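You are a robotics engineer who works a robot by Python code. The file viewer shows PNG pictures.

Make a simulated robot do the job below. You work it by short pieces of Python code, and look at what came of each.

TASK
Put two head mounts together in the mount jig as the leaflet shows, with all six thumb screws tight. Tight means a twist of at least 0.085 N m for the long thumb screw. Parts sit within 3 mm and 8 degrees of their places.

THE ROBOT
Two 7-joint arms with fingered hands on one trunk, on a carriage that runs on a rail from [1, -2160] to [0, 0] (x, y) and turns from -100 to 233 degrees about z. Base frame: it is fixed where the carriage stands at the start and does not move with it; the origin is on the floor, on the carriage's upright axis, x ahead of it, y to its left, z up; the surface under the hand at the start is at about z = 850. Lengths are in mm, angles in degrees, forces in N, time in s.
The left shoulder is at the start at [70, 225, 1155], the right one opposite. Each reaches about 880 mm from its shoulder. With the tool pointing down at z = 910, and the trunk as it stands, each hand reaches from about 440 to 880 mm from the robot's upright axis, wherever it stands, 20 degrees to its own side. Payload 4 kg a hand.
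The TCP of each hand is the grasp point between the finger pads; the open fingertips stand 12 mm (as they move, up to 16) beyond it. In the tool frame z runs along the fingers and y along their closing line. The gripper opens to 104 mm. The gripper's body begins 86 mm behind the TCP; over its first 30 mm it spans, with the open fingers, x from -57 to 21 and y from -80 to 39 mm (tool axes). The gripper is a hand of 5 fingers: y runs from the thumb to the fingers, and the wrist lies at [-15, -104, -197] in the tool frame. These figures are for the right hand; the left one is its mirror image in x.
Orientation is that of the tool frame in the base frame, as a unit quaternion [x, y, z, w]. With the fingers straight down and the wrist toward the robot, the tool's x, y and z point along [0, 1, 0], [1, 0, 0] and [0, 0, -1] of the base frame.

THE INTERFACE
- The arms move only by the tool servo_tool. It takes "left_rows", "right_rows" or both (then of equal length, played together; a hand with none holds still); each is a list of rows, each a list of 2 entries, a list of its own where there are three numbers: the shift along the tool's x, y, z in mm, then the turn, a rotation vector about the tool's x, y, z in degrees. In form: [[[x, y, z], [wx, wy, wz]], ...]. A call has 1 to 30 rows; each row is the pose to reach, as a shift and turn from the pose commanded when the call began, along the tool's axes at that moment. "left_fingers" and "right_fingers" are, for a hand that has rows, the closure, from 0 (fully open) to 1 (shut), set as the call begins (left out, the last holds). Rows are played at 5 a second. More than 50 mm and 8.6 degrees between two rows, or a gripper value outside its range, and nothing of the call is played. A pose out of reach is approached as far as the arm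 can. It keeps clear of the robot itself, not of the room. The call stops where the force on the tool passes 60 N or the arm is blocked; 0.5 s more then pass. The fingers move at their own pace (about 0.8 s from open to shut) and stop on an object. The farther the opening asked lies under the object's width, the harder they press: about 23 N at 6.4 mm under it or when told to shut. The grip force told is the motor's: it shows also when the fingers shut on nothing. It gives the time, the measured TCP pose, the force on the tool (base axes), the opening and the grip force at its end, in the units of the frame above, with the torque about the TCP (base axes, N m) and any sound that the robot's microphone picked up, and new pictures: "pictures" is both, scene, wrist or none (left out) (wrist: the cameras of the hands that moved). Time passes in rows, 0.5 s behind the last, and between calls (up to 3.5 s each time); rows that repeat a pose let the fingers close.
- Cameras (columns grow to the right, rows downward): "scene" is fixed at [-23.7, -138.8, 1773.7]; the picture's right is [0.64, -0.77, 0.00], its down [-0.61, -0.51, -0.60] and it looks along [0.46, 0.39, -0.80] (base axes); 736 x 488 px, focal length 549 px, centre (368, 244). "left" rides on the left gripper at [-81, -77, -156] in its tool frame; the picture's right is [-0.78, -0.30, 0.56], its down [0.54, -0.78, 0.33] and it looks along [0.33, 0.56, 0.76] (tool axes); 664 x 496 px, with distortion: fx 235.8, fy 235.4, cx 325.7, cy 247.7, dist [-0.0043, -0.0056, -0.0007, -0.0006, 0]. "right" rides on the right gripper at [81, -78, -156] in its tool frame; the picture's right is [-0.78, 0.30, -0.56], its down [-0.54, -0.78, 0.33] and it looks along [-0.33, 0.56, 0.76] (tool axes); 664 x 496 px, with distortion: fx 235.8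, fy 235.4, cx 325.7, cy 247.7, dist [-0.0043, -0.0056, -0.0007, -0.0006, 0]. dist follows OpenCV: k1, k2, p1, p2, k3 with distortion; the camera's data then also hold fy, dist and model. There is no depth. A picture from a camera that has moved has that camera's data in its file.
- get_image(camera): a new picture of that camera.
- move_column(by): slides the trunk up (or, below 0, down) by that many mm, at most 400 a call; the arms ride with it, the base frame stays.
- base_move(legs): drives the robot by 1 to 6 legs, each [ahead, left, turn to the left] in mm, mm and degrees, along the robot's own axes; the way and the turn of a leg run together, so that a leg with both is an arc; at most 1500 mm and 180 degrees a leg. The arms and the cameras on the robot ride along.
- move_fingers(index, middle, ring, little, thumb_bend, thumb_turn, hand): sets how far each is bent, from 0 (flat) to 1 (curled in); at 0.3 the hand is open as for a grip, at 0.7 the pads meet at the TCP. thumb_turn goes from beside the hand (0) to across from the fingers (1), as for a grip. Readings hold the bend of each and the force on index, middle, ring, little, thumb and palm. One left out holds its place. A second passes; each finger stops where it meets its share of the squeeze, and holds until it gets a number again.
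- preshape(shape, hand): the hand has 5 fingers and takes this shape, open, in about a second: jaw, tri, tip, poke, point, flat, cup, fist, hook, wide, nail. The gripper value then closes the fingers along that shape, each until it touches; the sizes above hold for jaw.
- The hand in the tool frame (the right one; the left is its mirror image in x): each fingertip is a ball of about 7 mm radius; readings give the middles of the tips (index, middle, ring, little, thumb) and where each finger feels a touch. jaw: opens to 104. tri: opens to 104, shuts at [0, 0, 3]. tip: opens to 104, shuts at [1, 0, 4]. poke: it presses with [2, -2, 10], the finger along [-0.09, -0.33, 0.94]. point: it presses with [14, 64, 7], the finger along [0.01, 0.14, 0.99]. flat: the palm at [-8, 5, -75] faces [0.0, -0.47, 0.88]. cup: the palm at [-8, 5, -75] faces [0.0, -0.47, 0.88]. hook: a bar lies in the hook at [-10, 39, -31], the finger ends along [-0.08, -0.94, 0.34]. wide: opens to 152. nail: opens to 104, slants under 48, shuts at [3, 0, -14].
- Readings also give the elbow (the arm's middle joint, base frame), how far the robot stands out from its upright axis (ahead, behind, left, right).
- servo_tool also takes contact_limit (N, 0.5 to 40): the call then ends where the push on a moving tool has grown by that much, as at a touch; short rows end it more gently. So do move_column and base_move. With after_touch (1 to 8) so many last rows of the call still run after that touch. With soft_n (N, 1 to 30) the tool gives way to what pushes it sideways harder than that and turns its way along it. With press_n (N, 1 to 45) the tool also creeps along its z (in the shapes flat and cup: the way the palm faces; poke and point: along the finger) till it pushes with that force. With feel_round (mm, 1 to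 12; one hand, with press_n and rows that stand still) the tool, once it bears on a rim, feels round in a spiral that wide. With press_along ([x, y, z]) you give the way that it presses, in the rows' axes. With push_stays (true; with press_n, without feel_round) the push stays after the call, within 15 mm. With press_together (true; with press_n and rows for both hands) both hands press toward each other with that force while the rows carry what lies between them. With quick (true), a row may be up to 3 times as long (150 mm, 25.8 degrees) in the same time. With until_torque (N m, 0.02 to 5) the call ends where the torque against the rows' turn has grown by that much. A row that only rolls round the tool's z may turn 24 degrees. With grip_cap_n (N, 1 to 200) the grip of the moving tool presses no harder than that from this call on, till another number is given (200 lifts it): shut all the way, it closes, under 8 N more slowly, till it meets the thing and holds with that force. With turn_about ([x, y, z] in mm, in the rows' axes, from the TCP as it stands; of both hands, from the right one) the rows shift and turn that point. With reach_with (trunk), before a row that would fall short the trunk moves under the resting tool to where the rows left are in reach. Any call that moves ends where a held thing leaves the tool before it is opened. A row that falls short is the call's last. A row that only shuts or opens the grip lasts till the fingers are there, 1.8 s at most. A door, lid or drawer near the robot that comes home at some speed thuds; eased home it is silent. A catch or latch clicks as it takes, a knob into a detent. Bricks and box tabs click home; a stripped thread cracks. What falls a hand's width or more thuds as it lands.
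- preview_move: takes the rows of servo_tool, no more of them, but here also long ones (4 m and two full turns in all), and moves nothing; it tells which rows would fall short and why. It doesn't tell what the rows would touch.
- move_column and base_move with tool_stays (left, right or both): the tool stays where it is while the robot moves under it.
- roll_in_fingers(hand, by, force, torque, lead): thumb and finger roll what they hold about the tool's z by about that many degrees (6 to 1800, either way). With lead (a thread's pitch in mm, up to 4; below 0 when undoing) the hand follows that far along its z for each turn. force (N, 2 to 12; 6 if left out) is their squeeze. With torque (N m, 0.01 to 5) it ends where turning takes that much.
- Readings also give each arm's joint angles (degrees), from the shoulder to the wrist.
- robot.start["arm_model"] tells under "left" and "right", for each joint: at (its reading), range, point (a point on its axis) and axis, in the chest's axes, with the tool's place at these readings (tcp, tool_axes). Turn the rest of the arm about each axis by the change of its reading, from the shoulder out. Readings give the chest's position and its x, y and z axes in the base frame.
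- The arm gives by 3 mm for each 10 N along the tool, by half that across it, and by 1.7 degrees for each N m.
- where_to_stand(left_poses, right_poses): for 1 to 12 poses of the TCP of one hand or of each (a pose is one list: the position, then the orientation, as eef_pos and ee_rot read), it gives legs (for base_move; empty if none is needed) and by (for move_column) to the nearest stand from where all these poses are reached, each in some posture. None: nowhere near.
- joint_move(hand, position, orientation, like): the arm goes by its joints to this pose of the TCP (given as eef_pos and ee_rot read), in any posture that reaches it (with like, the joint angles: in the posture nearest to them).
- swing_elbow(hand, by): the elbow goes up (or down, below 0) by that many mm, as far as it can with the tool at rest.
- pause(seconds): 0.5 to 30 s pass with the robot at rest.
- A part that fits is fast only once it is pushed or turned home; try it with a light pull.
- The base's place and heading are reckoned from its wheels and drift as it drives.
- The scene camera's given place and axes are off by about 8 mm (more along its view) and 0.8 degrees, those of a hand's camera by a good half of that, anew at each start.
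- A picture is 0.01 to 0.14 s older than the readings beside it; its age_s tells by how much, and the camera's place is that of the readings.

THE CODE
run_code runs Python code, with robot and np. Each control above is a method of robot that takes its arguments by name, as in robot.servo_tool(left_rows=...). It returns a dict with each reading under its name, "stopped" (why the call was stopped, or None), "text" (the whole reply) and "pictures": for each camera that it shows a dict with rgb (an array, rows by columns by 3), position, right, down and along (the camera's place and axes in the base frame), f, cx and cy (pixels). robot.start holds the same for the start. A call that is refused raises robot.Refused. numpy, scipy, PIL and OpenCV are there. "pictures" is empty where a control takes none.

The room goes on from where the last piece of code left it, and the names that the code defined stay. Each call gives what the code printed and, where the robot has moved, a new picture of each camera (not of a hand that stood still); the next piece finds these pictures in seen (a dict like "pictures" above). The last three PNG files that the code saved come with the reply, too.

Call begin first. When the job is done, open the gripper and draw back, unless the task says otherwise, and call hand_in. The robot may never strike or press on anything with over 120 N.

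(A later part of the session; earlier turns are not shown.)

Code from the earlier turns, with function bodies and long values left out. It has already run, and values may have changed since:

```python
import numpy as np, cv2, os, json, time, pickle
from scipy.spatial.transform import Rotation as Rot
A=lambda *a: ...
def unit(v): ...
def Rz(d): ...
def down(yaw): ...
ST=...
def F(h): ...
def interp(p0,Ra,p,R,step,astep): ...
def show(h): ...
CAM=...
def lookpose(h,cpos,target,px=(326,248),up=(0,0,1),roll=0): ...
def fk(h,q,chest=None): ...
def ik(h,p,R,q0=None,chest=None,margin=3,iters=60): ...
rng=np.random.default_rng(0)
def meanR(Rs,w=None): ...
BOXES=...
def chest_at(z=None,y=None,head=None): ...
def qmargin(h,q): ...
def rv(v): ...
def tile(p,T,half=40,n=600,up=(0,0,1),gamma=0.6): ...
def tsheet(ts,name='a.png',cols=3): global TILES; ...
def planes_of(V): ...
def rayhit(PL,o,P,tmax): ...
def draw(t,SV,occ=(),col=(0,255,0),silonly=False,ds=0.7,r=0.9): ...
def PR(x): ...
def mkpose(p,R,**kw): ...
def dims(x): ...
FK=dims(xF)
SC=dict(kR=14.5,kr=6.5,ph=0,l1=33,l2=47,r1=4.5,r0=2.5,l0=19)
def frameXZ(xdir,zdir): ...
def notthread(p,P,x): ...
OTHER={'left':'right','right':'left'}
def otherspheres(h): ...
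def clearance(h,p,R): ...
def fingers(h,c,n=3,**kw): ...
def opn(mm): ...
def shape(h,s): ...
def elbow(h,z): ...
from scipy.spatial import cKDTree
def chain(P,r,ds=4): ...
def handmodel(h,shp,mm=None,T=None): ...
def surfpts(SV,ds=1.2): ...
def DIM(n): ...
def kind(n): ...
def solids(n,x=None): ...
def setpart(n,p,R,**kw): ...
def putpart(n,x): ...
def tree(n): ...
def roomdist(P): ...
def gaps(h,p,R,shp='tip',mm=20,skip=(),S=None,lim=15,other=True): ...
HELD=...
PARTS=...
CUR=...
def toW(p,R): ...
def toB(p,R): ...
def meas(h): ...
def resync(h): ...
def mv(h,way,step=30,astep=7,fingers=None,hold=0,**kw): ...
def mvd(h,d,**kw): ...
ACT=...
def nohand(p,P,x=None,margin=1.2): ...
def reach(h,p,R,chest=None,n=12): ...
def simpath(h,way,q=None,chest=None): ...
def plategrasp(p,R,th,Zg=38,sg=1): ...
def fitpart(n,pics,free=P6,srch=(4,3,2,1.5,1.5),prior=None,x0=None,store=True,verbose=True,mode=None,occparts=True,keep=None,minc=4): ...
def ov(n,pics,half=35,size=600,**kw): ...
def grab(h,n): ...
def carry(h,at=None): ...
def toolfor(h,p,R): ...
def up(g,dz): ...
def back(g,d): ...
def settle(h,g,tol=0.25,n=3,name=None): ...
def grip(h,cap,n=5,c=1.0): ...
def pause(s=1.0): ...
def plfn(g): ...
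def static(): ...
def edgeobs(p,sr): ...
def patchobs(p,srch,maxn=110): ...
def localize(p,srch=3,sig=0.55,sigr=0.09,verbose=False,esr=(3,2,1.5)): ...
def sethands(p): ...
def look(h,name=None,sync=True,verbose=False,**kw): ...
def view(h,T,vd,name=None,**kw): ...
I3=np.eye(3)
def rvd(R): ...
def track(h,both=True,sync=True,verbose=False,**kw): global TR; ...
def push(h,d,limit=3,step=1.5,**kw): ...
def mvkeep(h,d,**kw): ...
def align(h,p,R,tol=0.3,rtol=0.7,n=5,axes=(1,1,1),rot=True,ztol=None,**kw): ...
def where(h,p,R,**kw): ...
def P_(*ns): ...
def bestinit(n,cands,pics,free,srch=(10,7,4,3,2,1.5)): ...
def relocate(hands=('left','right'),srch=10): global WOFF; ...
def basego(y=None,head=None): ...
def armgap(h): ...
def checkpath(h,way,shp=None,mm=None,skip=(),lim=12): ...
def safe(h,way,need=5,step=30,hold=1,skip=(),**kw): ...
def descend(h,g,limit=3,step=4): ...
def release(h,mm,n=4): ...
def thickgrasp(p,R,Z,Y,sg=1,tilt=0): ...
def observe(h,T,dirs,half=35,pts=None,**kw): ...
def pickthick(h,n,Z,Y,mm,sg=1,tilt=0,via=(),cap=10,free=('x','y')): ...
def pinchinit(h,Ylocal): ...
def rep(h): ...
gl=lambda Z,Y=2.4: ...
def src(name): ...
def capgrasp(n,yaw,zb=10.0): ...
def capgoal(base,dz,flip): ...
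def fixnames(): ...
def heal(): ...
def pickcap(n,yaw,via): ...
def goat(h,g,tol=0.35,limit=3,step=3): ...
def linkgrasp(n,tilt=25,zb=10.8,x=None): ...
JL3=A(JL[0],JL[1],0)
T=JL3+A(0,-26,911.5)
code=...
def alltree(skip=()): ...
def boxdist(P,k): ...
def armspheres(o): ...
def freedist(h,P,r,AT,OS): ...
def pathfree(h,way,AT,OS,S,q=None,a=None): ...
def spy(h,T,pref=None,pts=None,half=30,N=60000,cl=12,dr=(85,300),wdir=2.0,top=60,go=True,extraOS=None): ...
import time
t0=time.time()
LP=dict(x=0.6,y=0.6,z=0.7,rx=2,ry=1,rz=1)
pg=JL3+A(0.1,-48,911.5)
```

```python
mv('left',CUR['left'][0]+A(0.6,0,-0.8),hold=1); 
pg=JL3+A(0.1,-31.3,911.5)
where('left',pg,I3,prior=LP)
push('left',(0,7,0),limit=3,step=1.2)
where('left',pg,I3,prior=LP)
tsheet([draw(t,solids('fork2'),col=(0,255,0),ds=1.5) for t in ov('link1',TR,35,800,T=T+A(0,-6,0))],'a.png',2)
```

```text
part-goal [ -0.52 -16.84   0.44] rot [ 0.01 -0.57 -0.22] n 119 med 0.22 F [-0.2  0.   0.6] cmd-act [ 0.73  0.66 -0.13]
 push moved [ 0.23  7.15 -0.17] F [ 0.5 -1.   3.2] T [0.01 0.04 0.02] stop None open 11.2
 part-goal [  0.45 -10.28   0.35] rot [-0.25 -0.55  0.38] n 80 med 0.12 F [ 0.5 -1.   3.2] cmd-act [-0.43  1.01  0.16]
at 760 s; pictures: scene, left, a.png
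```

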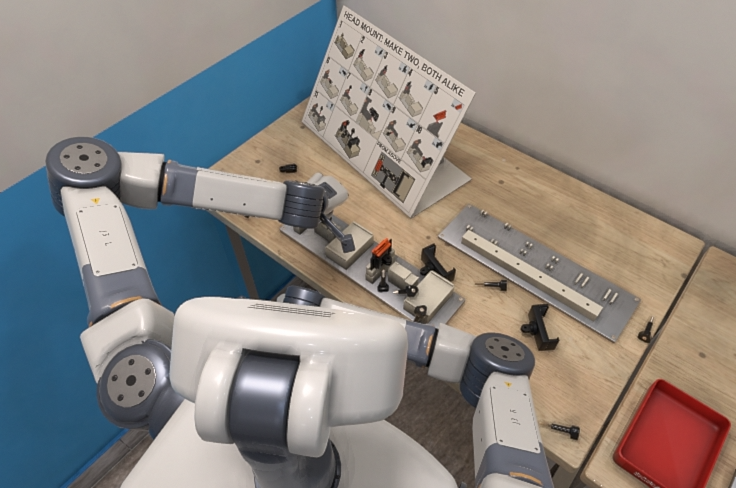

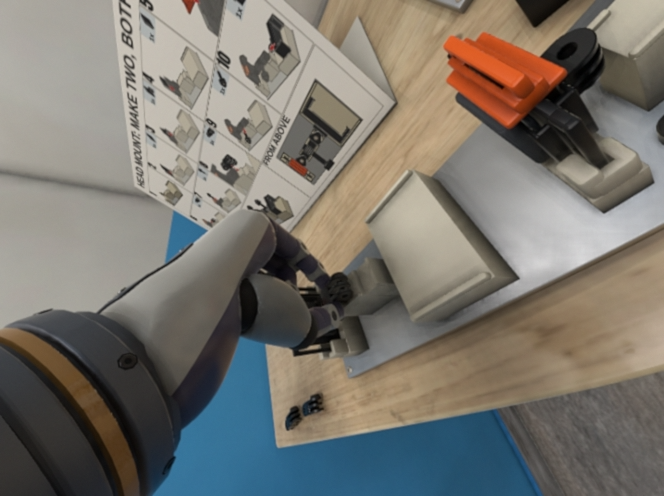

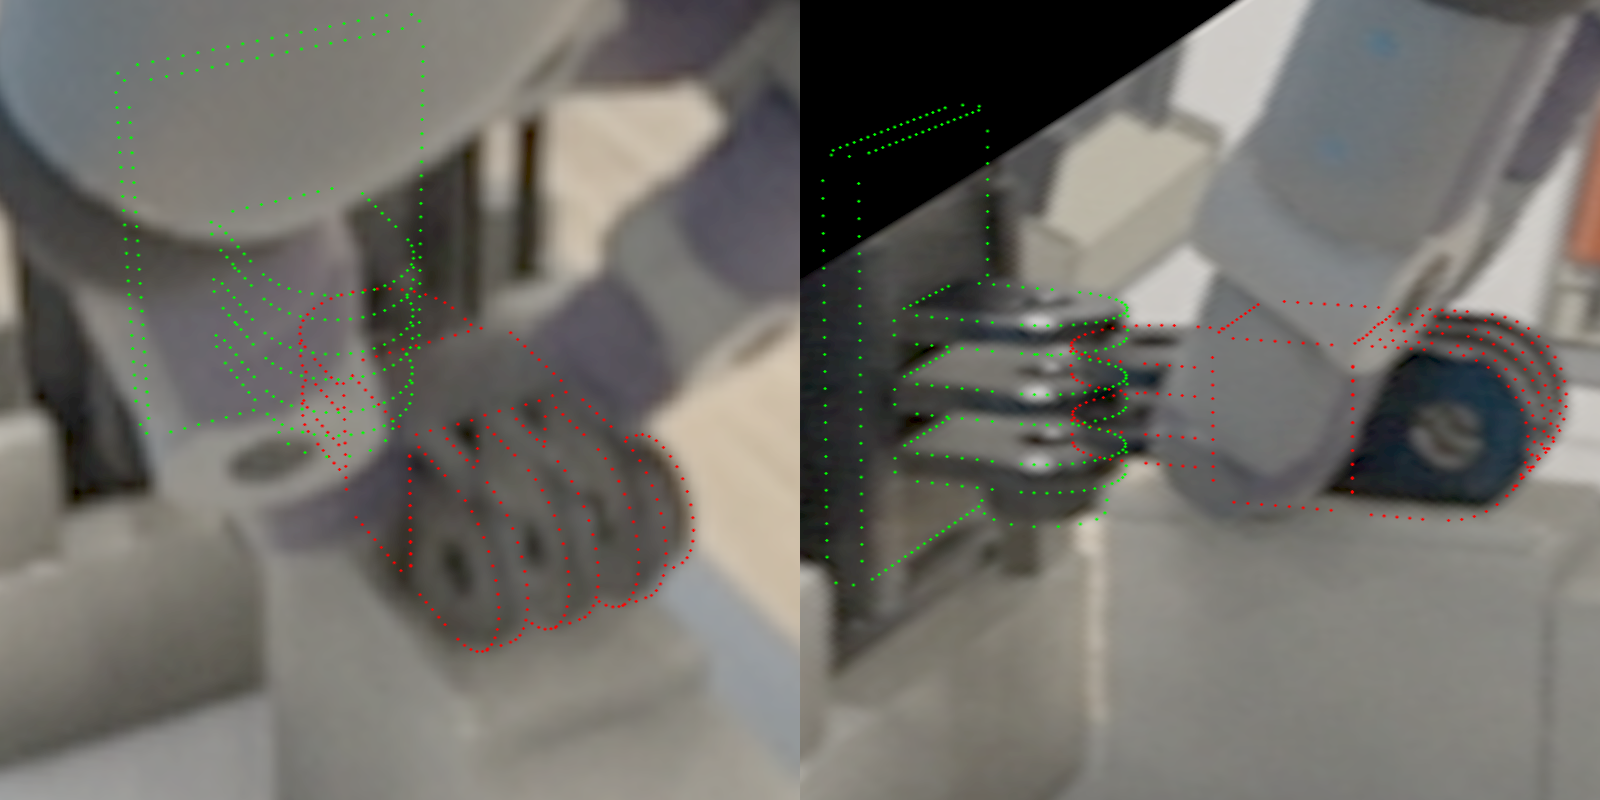

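```python
mv('left',CUR['left'][0]+A(0,0,0.7),hold=1)
push('left',(0,9,0),limit=3,step=1.5)
pg=JL3+A(0.2,-31.3,911.85)
where('left',pg,I3,prior=LP)
push('left',(0,3.5,0),limit=2.5,step=0.7)
where('left',pg,I3,prior=LP)
x=fitpart('fork2',TR[1:],free=['y','z','rx'],srch=(2,1.5,1.5),prior=dict(y=0.5,z=0.5,rx=2),store=False)
pf,Rf=PR(x); print('hole',pf+Rf@A(0,-FK['c'],FK['zc'])-JL3,rvd(Rf))
tsheet([draw(t,solids('fork2',x),col=(0,255,0),ds=1.5) for t in ov('link1',TR,35,800,T=T+A(0,-6,0))],'a.png',2)
```

```text
push moved [-0.46  8.68 -0.36] F [-0.3 -0.3 -0.6] T [-0.02  0.02 -0.01] stop None open 11.2
 part-goal [-0.11 -1.78  0.3 ] rot [-0.12 -0.94  1.14] n 76 med 0.10 F [-0.3 -0.3 -0.6] cmd-act [-0.01  1.69  0.37]
 push moved [-0.2   1.99 -0.63] F [-0.6 -1.4 -0.3] T [-0.01  0.03  0.01] stop None open 11.3
 part-goal [-0.26  1.14  0.36] rot [-0.35 -1.31  1.36] n 76 med 0.09 F [-0.6 -1.4 -0.3] cmd-act [-0.11  1.87  0.35]
fork2 p [485.06 453.07 896.49] d [0.   0.12 0.32] rot [-1.66  0.    0.  ] sd [0.46 0.37 1.18] n 6 med 0.08
hole [  0.46 -16.68 911.95] [-0.69  0.01  0.28]
at 764 s; pictures: scene, left, a.png
```

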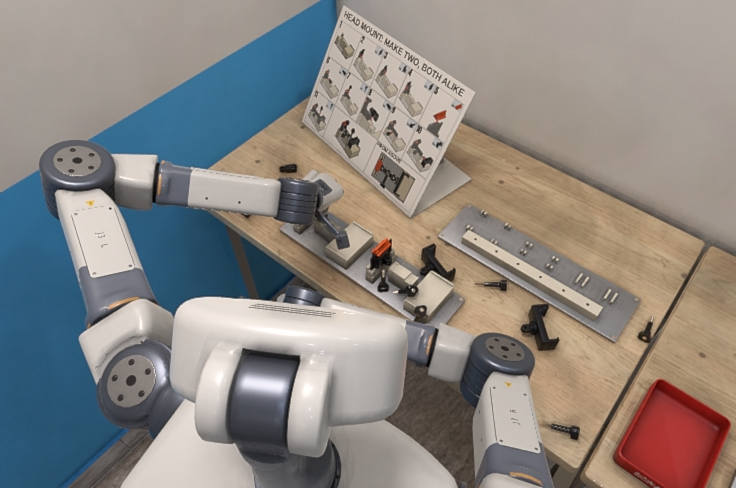

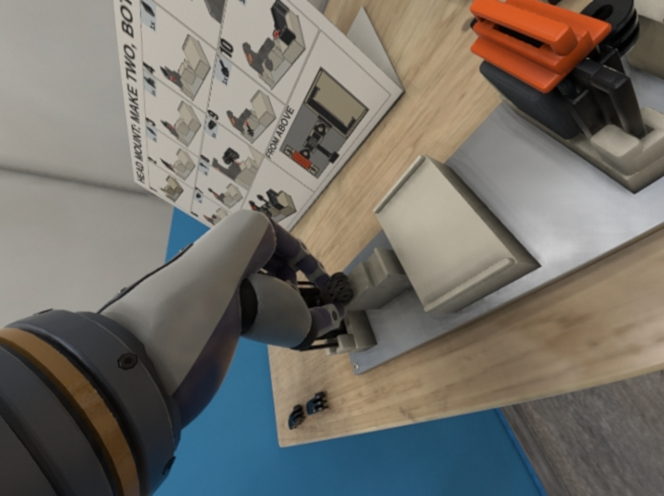

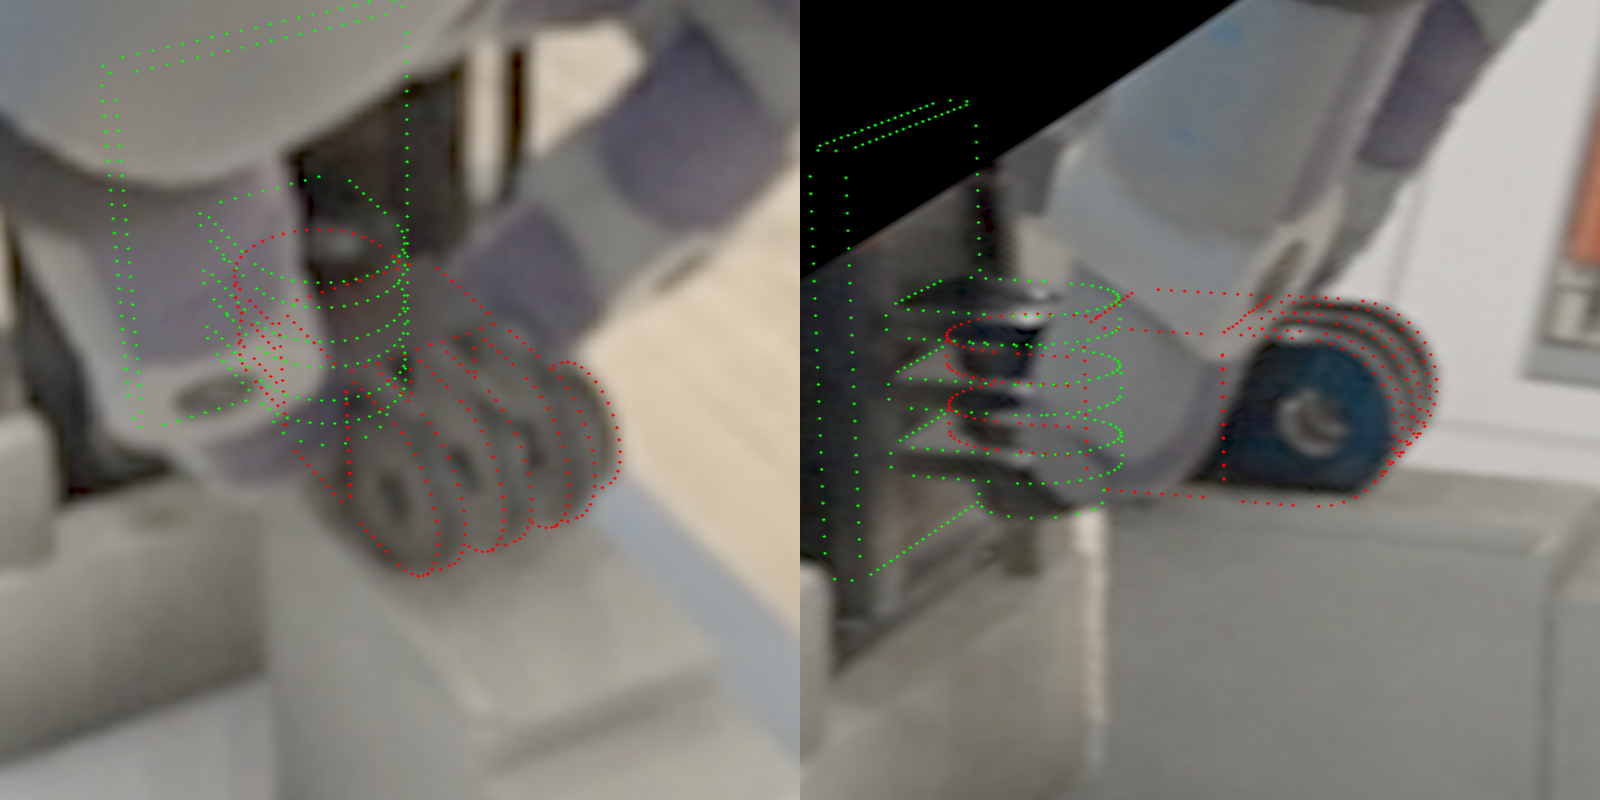

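```python
mv('left',CUR['left'][0]+A(0,-2.2,-0.4),hold=1)
where('left',pg,I3,prior=LP)
release('left',26)
mv('left',back(CUR['left'],12),step=4); mv('left',back(CUR['left'],30),step=15,hold=1)
a=look('left'); b=look('right',sync=False)
fitpart('link1',[a,b],free=['x','y','rz','z'],prior=dict(x=1,y=1,z=0.3,rz=2))
# camera straight above the hole
def above(h,H,dist=130,yaws=range(-180,180,15),pxs=((470,130),(500,250),(450,380),(560,120),(400,90)),cl=12):
    OS=armspheres(OTHER[h]); AT=alltree(); S=handmodel(h,ST[h+'_shape'],T=ST[h+'_fingertips']); p0,Ra=CUR[h]; C=[]
    for px in pxs:
        if h=='right': px=(651.4-px[0],px[1])
        for yw in yaws:
            p,R=lookpose(h,A(H)+A(0,0,dist),H,px,up=(1,0,0),roll=yw); C.append((np.degrees(Rot.from_matrix(Ra.T@R).magnitude()),p,R))
    C.sort(key=lambda x:x[0])
    for ang,p,R in C[:50]:
        if freedist(h,p+S[:,:3]@R.T,S[:,3],AT,OS).min()<cl: continue
        way=[(p0+A(0,0,20),Ra),(p+A(0,0,25),R),(p,R)]; cc,q,qm=pathfree(h,way,AT,OS,S)
        if cc>cl-4 and qm>5:
            mv(h,way,step=30,astep=8,hold=2); a=look(h); print(' above: ang %.0f'%ang,'cam-H',a['position']-H,'clear %.0f'%cc); return a
    print('no view above')
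H=JL3+A(0.3,-17.2,919)
c=above('left',H,dist=150)
tsheet(ov('link1',[a,b],35,620,T=T+A(0,-6,0))+([tile(c,H,20,620,gamma=0.4)] if c else []),'a.png',3)
```

```text
part-goal [-0.42  0.77  0.17] rot [-0.46 -1.28  1.68] n 76 med 0.09 F [ 0.  -0.5  1.4] cmd-act [0.02 0.29 0.11]
link1 p [484.63 424.57 911.77] d [ 0.18 -0.15 -0.24] rot [ 0.    0.   -0.93] sd [0.14 0.09 0.52 0.07] n 126 med 0.18
 above: ang 31 cam-H [  1.67  -3.84 150.25] clear 17
at 770 s; pictures: scene, left, a.png
```

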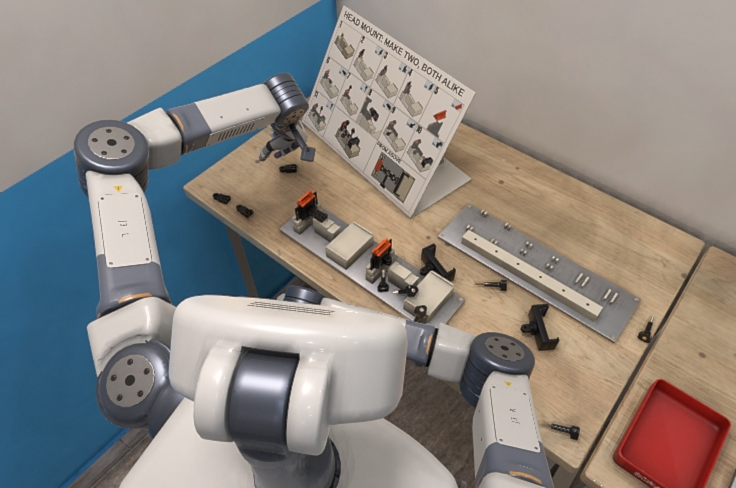

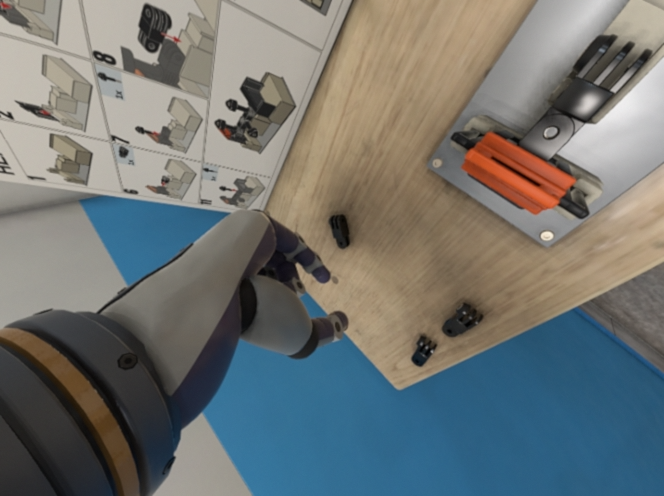

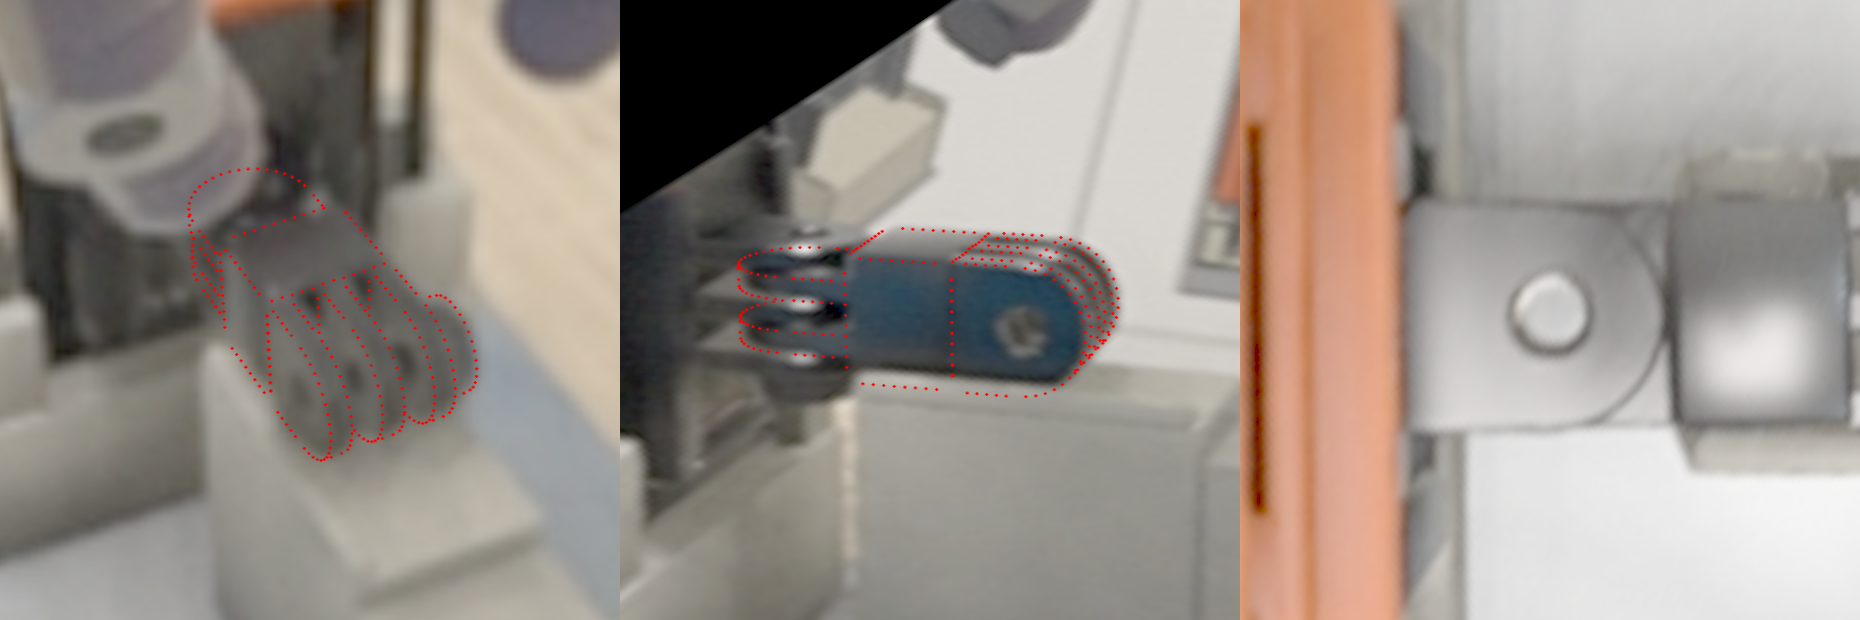

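```python
code=r'''
def goat(h,g,tol=0.35,limit=3,step=3):
    r=mv(h,g,step=step,contact_limit=float(limit),hold=1); a=look(h,sync=False)
    if r['stopped']: print('  stopped; act-goal',a['vp']-g[0],F(h)); return a
    for i in range(2):
        e=g[0]-a['vp']
        if abs(e).max()<tol: break
        r=mv(h,CUR[h][0]+0.75*e,hold=1); a=look(h,sync=False)
    print('  at goal err (tool axes)',g[1].T@(a['vp']-g[0]),'rot',rvd(a['vR']@g[1].T),'F',F(h)); return a
def travel(h,g,cl=12,lifts=(0,40,80,130),pre=None,post=None,step=35,go=True):
    OS=armspheres(OTHER[h]); AT=alltree(skip=[v[0] for v in HELD.values()]); S=handmodel(h,ST[h+'_shape'],T=ST[h+'_fingertips']); p0,Ra=CUR[h]
    if h in HELD:
        n,q,Q=HELD[h]; P=surfpts(solids(n,mkpose(q,Q,**DIM(n))),8); S=np.r_[S,np.c_[P,np.zeros(len(P))]]
    c0=min(freedist(h,a[0]+S[:,:3]@a[1].T,S[:,3],AT,OS).min() for a in ((p0,Ra),g)); best=None
    for lf in lifts:
        for Rm in (meanR([Ra,g[1]]),):
            zt=max(p0[2],g[0][2])+lf
            way=[g] if lf==0 else [(A(p0[0],p0[1],max(p0[2]+lf*0.6,zt-lf*0.6)),Ra),(A(*((p0+g[0])/2)[:2],zt),Rm),(A(g[0][0],g[0][1],max(g[0][2]+lf*0.6,zt-lf*0.6)),g[1]),g]
            cc,q,qm=pathfree(h,way,AT,OS,S); best=(lf,round(cc),round(qm)) if best is None or cc>best[1] else best
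            if cc>min(cl,c0-1.5) and qm>3:
                print(' travel',h,'lift',lf,'clear %.0f'%cc,'qm %.0f'%qm)
                if not go: return way
                r=mv(h,way,step=step,astep=8,hold=1)
                if r['stopped'] or r['short']: raise RuntimeError('move ended early')
                return r
    raise RuntimeError('no path %s c0 %.0f'%(best,c0))
'''
open('/workdir/lib25.py','w').write(code); exec(code)
HOLE={}; HOLE['L1']=JL3+A(0.05,-17.2,919)
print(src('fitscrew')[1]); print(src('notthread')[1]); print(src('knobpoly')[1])
show('right'); print(ST['right_joint angles'])
ps,Rs=PR(PARTS['screw3']); print(ps,Rs)
K=ps+Rs@A(0,0,38)
for head in (12,0,-10):
    for yaw in (-90,-60,-30,0): print(head,yaw,reach('left',K,down(yaw),chest_at(1155,0,head),6))
```

```text
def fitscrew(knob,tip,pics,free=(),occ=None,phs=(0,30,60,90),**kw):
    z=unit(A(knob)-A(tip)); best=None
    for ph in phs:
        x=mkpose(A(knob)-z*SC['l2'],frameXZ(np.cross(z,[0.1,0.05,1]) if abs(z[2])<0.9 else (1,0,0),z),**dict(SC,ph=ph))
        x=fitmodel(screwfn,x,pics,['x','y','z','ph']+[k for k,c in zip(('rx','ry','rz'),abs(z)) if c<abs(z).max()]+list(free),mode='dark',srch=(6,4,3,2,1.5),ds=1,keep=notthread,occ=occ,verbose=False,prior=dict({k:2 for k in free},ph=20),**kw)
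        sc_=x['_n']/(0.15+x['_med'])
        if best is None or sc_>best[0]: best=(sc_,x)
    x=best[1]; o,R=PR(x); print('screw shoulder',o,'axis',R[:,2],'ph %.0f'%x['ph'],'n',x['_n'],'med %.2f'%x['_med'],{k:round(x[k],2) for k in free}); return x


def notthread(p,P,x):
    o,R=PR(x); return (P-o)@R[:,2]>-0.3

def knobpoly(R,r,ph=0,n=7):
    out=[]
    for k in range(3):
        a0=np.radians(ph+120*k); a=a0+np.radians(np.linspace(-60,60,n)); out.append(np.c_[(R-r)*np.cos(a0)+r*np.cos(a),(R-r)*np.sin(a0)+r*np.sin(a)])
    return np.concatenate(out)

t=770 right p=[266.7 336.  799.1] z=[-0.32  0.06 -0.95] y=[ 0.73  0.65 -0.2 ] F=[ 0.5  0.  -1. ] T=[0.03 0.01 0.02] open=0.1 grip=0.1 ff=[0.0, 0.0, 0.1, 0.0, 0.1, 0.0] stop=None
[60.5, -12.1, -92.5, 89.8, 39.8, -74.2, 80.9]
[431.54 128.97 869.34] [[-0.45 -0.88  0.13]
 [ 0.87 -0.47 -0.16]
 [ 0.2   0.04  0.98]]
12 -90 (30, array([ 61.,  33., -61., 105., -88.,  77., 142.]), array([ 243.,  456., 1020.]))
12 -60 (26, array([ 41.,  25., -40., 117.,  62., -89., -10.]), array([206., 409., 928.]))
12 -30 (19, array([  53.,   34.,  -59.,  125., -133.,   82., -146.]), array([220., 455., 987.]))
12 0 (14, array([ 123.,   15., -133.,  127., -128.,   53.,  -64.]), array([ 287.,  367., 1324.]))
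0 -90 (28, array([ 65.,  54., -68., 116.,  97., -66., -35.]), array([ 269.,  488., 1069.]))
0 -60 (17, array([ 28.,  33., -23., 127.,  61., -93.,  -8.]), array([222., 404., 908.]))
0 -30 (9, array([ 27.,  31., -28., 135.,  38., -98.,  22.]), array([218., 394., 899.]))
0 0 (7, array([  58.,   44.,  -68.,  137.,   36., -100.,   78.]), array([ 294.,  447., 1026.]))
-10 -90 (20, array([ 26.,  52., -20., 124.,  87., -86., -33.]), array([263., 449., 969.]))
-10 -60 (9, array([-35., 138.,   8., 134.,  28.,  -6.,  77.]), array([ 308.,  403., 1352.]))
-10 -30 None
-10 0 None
at 770 s; pictures: none, as the robot has not moved
```

```python
safe('right',[(A(310,260,960),meanR([CUR['right'][1],down(55)])),(A(400,100,1060),down(60)),(A(520,-120,1080),down(60))],need=10)
def knobgrasp(n,yaw,dz=0.0,x=None):
    ps,Rs=PR(PARTS[n]) if x is None else x; z=-Rs[:,2]; best=None
    y0=down(yaw)[:,1]
    for k in range(3):
        y=Rs@Rz(120*k)[:,0]
        for s in (1,-1):
            if best is None or s*y@y0>best[0]: best=(s*y@y0,s*y,s)
    y=best[1]; Rt=np.array([np.cross(y,z),y,z]).T; c=ps+Rs[:,2]*(37.6+dz)+y*best[2]*1.7
    return (c-Rt@A(0,0,3.3),Rt)
g=knobgrasp('screw3',-60); print(g,gaps('left',*g,mm=34))
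travel('left',back(g,60))
fingers('left',opn(34)); a=look('left')
b=spy('right',K,[(0.2,-1,0.5),(0.8,-0.6,0.5)],pts=[K,K-A(0,0,15)],N=20000,dr=(120,240))
x=fitpart('screw3',[a,b],free=['x','y','z','rx','ry','ph'],srch=(4,3,2,1.5),prior=dict(rx=4,ry=4,ph=15))
tsheet(ov('screw3',[a,b],40,700),'a.png',2)
```

```text
path {} ik 0.000 qmargin 12 forearm 92 [ 75.  64. -49. 116.  94. -81.   4.]
(array([436.11, 123.84, 909.69]), array([[ 0.88,  0.45, -0.13],
       [ 0.47, -0.87,  0.16],
       [-0.04, -0.2 , -0.98]])) {'static': (1.4, [0, 24, 4]), 'screw3': (6.2, [0, 24, 4])}
 travel left lift 40 clear 31 qm 25
 spy right dir [ 0.24 -0.81  0.54] dist 151 res 2.78 clear 26 q [ 58.  36. -65.  96.  81. -31. -40.]
  err 1.8 nloc (14, 461) [0.08 0.12 0.1 ]
screw3 p [431.57 129.02 869.18] d [ 0.03  0.05 -0.16] rot [-0.01  0.1   0.  ] sd [0.07 0.13 0.07 0.19 0.12 0.42] n 215 med 0.25
at 784 s; pictures: scene, right, left, a.png
```

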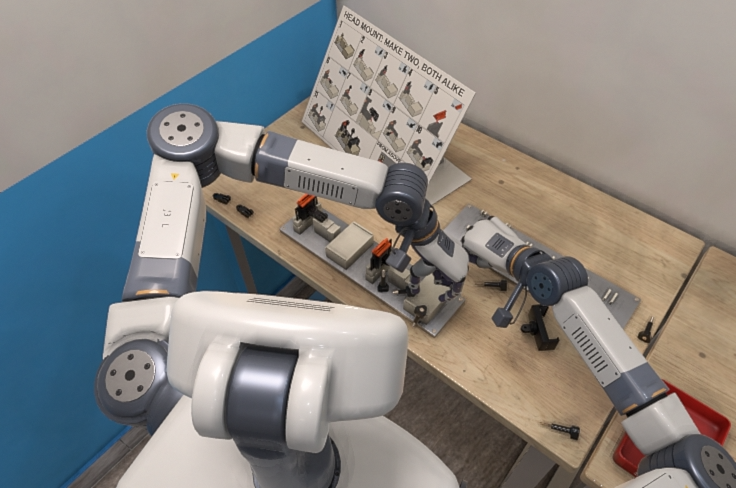

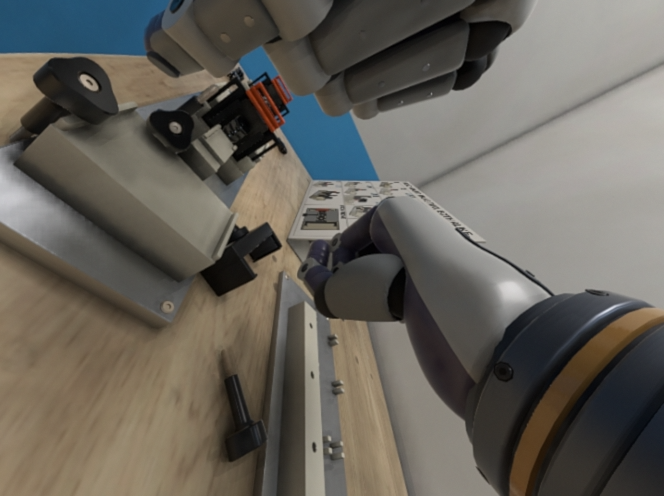

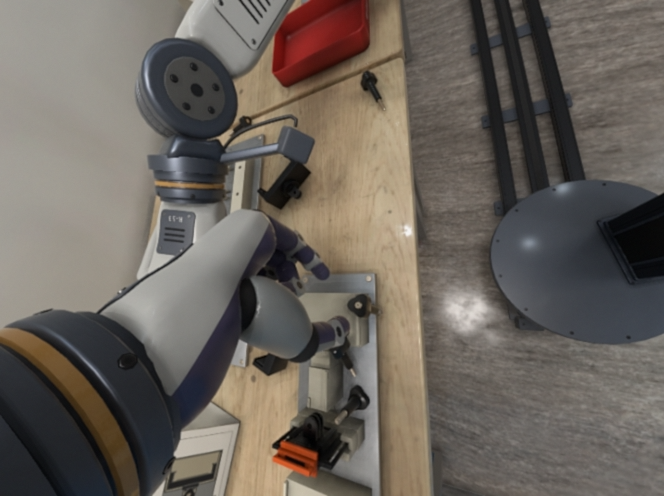

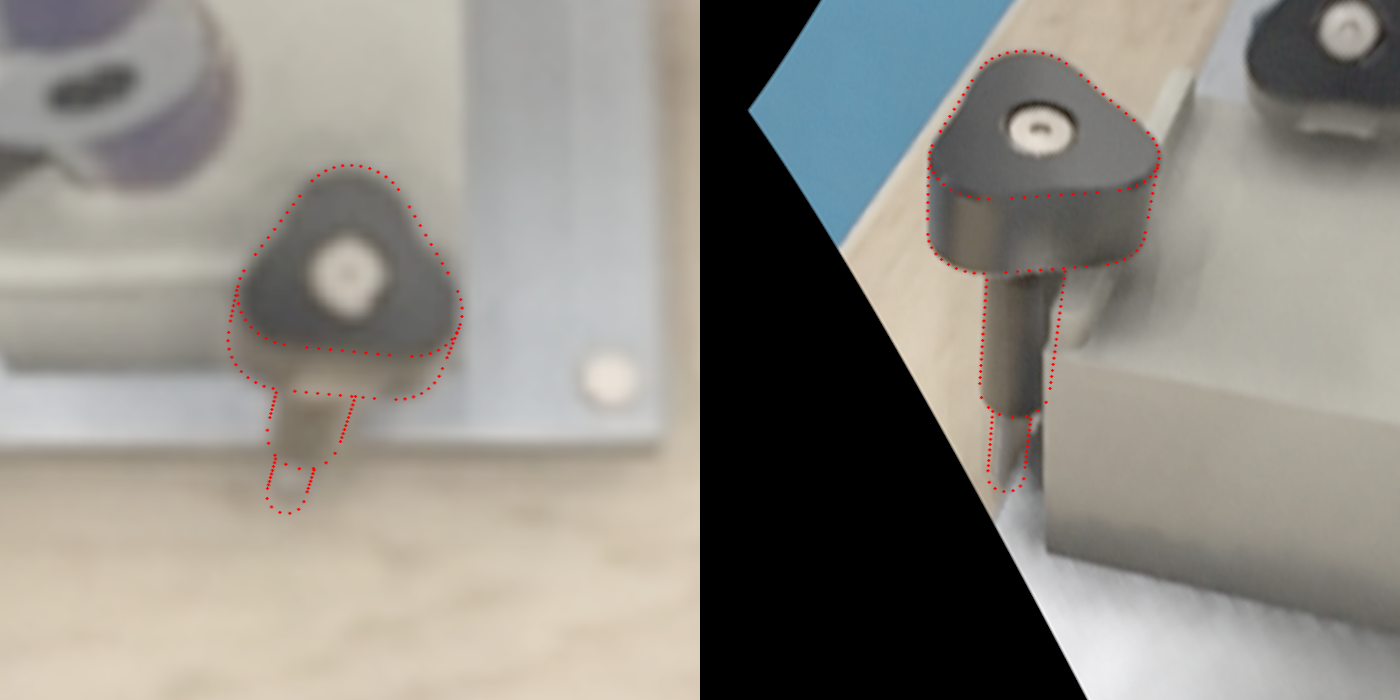

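```python
g=knobgrasp('screw3',-60,dz=1.0); print(gaps('left',*g,mm=29,lim=25))
fingers('left',opn(29))
mv('left',back(g,18),step=15,hold=1); look('left')
goat('left',g,tol=0.45)
grip('left',8,n=6)
a=look('left'); b=look('right',sync=False)
fitpart('screw3',[a,b],free=['x','y','z','rx','ry','ph'],srch=(4,3,2,1.5),prior=dict(rx=4,ry=4,ph=10)); grab('left','screw3')
p1=CUR['left'][0]; z=CUR['left'][1][:,2]
r=mv('left',[p1-z*4+A(-1.5,0,0),p1-z*20+A(-5,0,0),p1-z*25+A(-7,0,20)],step=5,contact_limit=4.,hold=1)
SP=dict(x=1,y=1,z=1,rx=3,ry=3,ph=5); SF=['x','y','z','rx','ry','ph']
p,R=track('left',verbose=True,free=SF,prior=SP); print(HELD['left'],ST['left_opening'],F('left'))
tsheet(ov('screw3',TR,45,700),'a.png',2)
```

```text
{'static': (0.3, [0, 21, 4]), 'screw2': (21.4, [0, -22, 3]), 'screw3': (3.7, [0, 21, 4])}
  at goal err (tool axes) [0.02 0.32 0.35] rot [-0.25  0.26 -0.33] F [-0.1  0.   0.5]
grip left open 20.0 force 7.9 [7.8, 0.1, 0.0, 0.1, 5.7, 0.0] tips [-0.1, 15.6, 3.3] [-1.0, -16.0, 2.1] F [ 0.3 -1.9  0.3]
screw3 p [430.85 128.48 868.98] d [-0.72 -0.54 -0.2 ] rot [0.21 1.22 0.  ] sd [0.07 0.16 0.13 0.24 0.2  1.34] n 119 med 0.30
screw3 p [428.87 124.89 913.83] d [ 0.82 -0.62  0.71] rot [-1.16 -1.98  0.  ] sd [0.07 0.12 0.11 0.31 0.26 1.58] n 117 med 0.19
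('screw3', array([ 0.8 ,  2.28, 41.15]), array([[ 0.03, -1.  , -0.01],
       [-1.  , -0.03, -0.02],
       [ 0.02,  0.01, -1.  ]])) 20.0 [0.9 0.1 0.1]
at 793 s; pictures: scene, left, a.png
```

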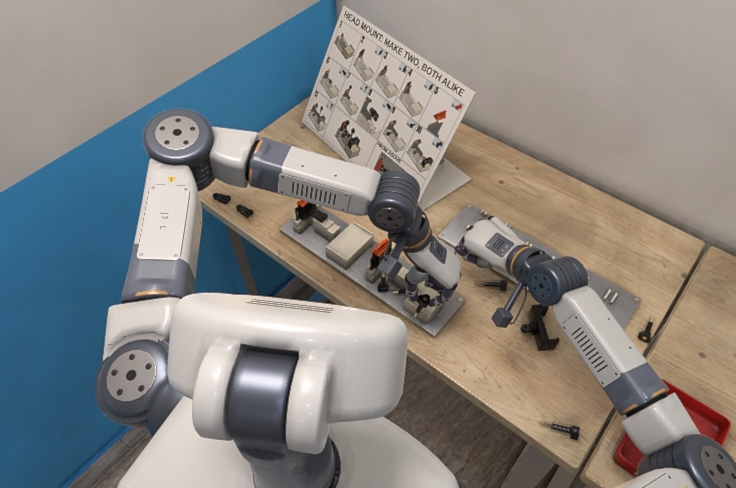

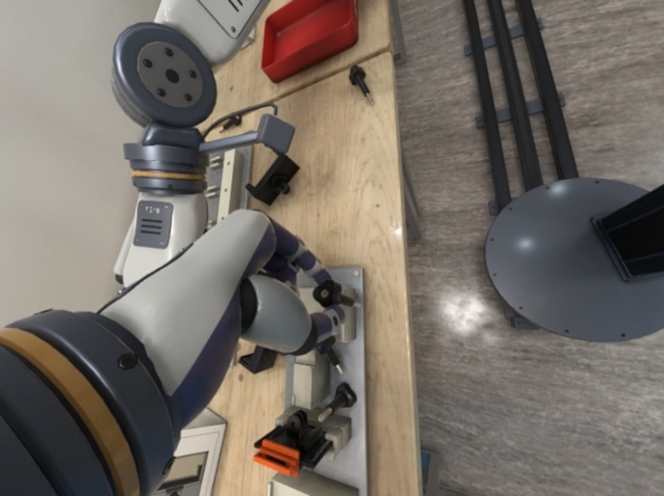

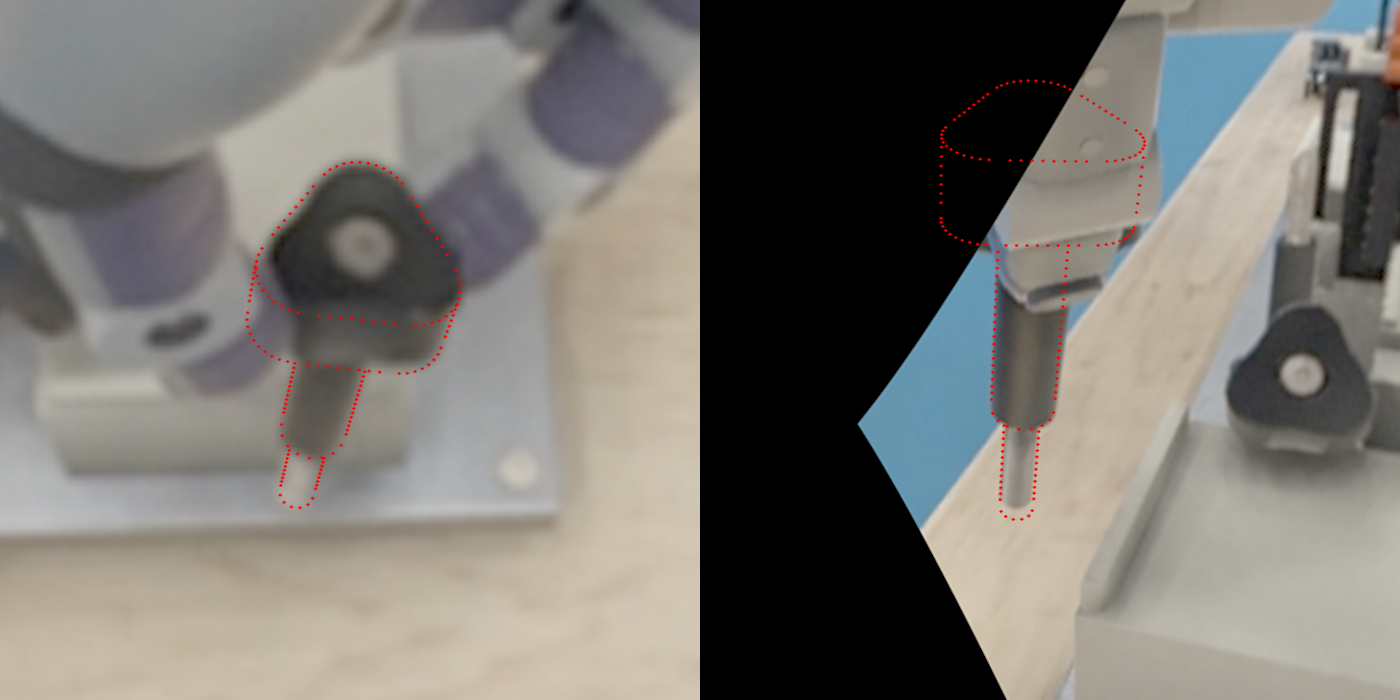

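```python
code=r'''
SP=dict(x=0.7,y=0.7,z=0.7,rx=2,ry=2,rz=2,ph=4)
def sfree(n):
    z=PR(PARTS[n])[1][:,2]; return ['x','y','z','ph']+[k for k,c in zip(('rx','ry','rz'),abs(z)) if c<abs(z).max()]
def strack(h,**kw):
    n=HELD[h][0]; carry(h); fr=sfree(n); return track(h,free=fr,prior={k:SP[k] for k in fr},**kw)
def rotto(a,b):
    c=np.cross(a,b); s=np.linalg.norm(c); return np.eye(3) if s<1e-9 else rv(c/s*np.arctan2(s,a@b))
def swhere(h,H,ax,sync=False):
    p,R=strack(h,sync=sync); tip=p-R[:,2]*SC['l0']; qq=PARTS[HELD[h][0]]['_q']
    print(' tip-H',tip-H,'tilt',rvd(rotto(ax,R[:,2])),'n',qq[0],'med %.2f'%qq[1],'F',F(h),'cmd-act',CUR[h][0]-ACT[h][0]); return tip,R
def salign(h,tipg,ax,tol=0.2,atol=0.8,rtol=0.7,n=6):
    ax=unit(ax)
    for i in range(n+1):
        p,R=strack(h); tip=p-R[:,2]*SC['l0']; e=A(tipg)-tip; ea=e@ax; el=e-ea*ax; er=rvd(rotto(R[:,2],ax)); qq=PARTS[HELD[h][0]]['_q']
        done=i==n or (np.linalg.norm(el)<tol and abs(ea)<atol and np.linalg.norm(er)<rtol)
        if i==0 or done: print(' salign',i,'err',e,'rot',er,'n',qq[0],'med %.2f'%qq[1],'sd',qq[2][:3])
        if done: break
        e=np.where(abs(e)>1.5,e,0.65*e); k=np.linalg.norm(er); er=er*(1 if k>1.5 else 0.7 if k>rtol*0.7 else 0)
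        R2=rv(np.radians(er))@R; r=mv(h,toolfor(h,tip+e+R2[:,2]*SC['l0'],R2),step=8,astep=3,hold=2)
        if r['stopped'] or r['short']: break
    return tip,R
def screwtool(h,tipg,ax,Rt):
    n,q,Q=HELD[h]; R=Rt@Q; R=rotto(R[:,2],unit(ax))@R; return toolfor(h,A(tipg)+unit(ax)*SC['l0'],R)
'''
open('/workdir/lib26.py','w').write(code); exec(code)
H=HOLE['L1']; UP=A(0,0,1.)
gt=screwtool('left',H+A(0,0,8),UP,down(0)); print(gt[0],gaps('left',*gt,mm=20,lim=25))
mv('left',up(CUR['left'],50),step=20)
travel('left',up(gt,30),lifts=(30,60))
mv('left',gt,step=15,hold=1)
b=spy('right',H+A(0,0,12),[(0.3,-1,0.2),(0.7,-0.7,0.2)],pts=[H+A(0,0,1),H+A(0,0,25)],N=30000,half=35,dr=(100,260))
swhere('left',H,UP,sync=True)
def showscrew(n,pics,H,half=30,size=700,off=(0,0,10),extra=()):
    ts=ov(n,pics,half,size,T=A(H)+A(off))
    for m in extra: ts=[draw(t,solids(m),col=(0,255,0),ds=1.5) for t in ts]
    return ts
tsheet(showscrew('screw3',TR,H,35,800,(0,0,18)),'a.png',2)
```

```text
[483.2  437.62 987.49] {}
 travel left lift 30 clear 14 qm 31
 spy right dir [ 0.2  -0.91  0.37] dist 182 res 2.41 clear 26 q [ 68. -12. -61.  37.  83. -23. -46.]
  err 0.6 nloc (61, 134) [0.07 0.05 0.06]
 tip-H [-2.34 -1.94  7.23] tilt [-1.85  2.7   0.  ] n 67 med 0.17 F [-0.3  0.3 -0.4] cmd-act [0. 0. 0.]
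at 800 s; pictures: scene, right, left, a.png
```

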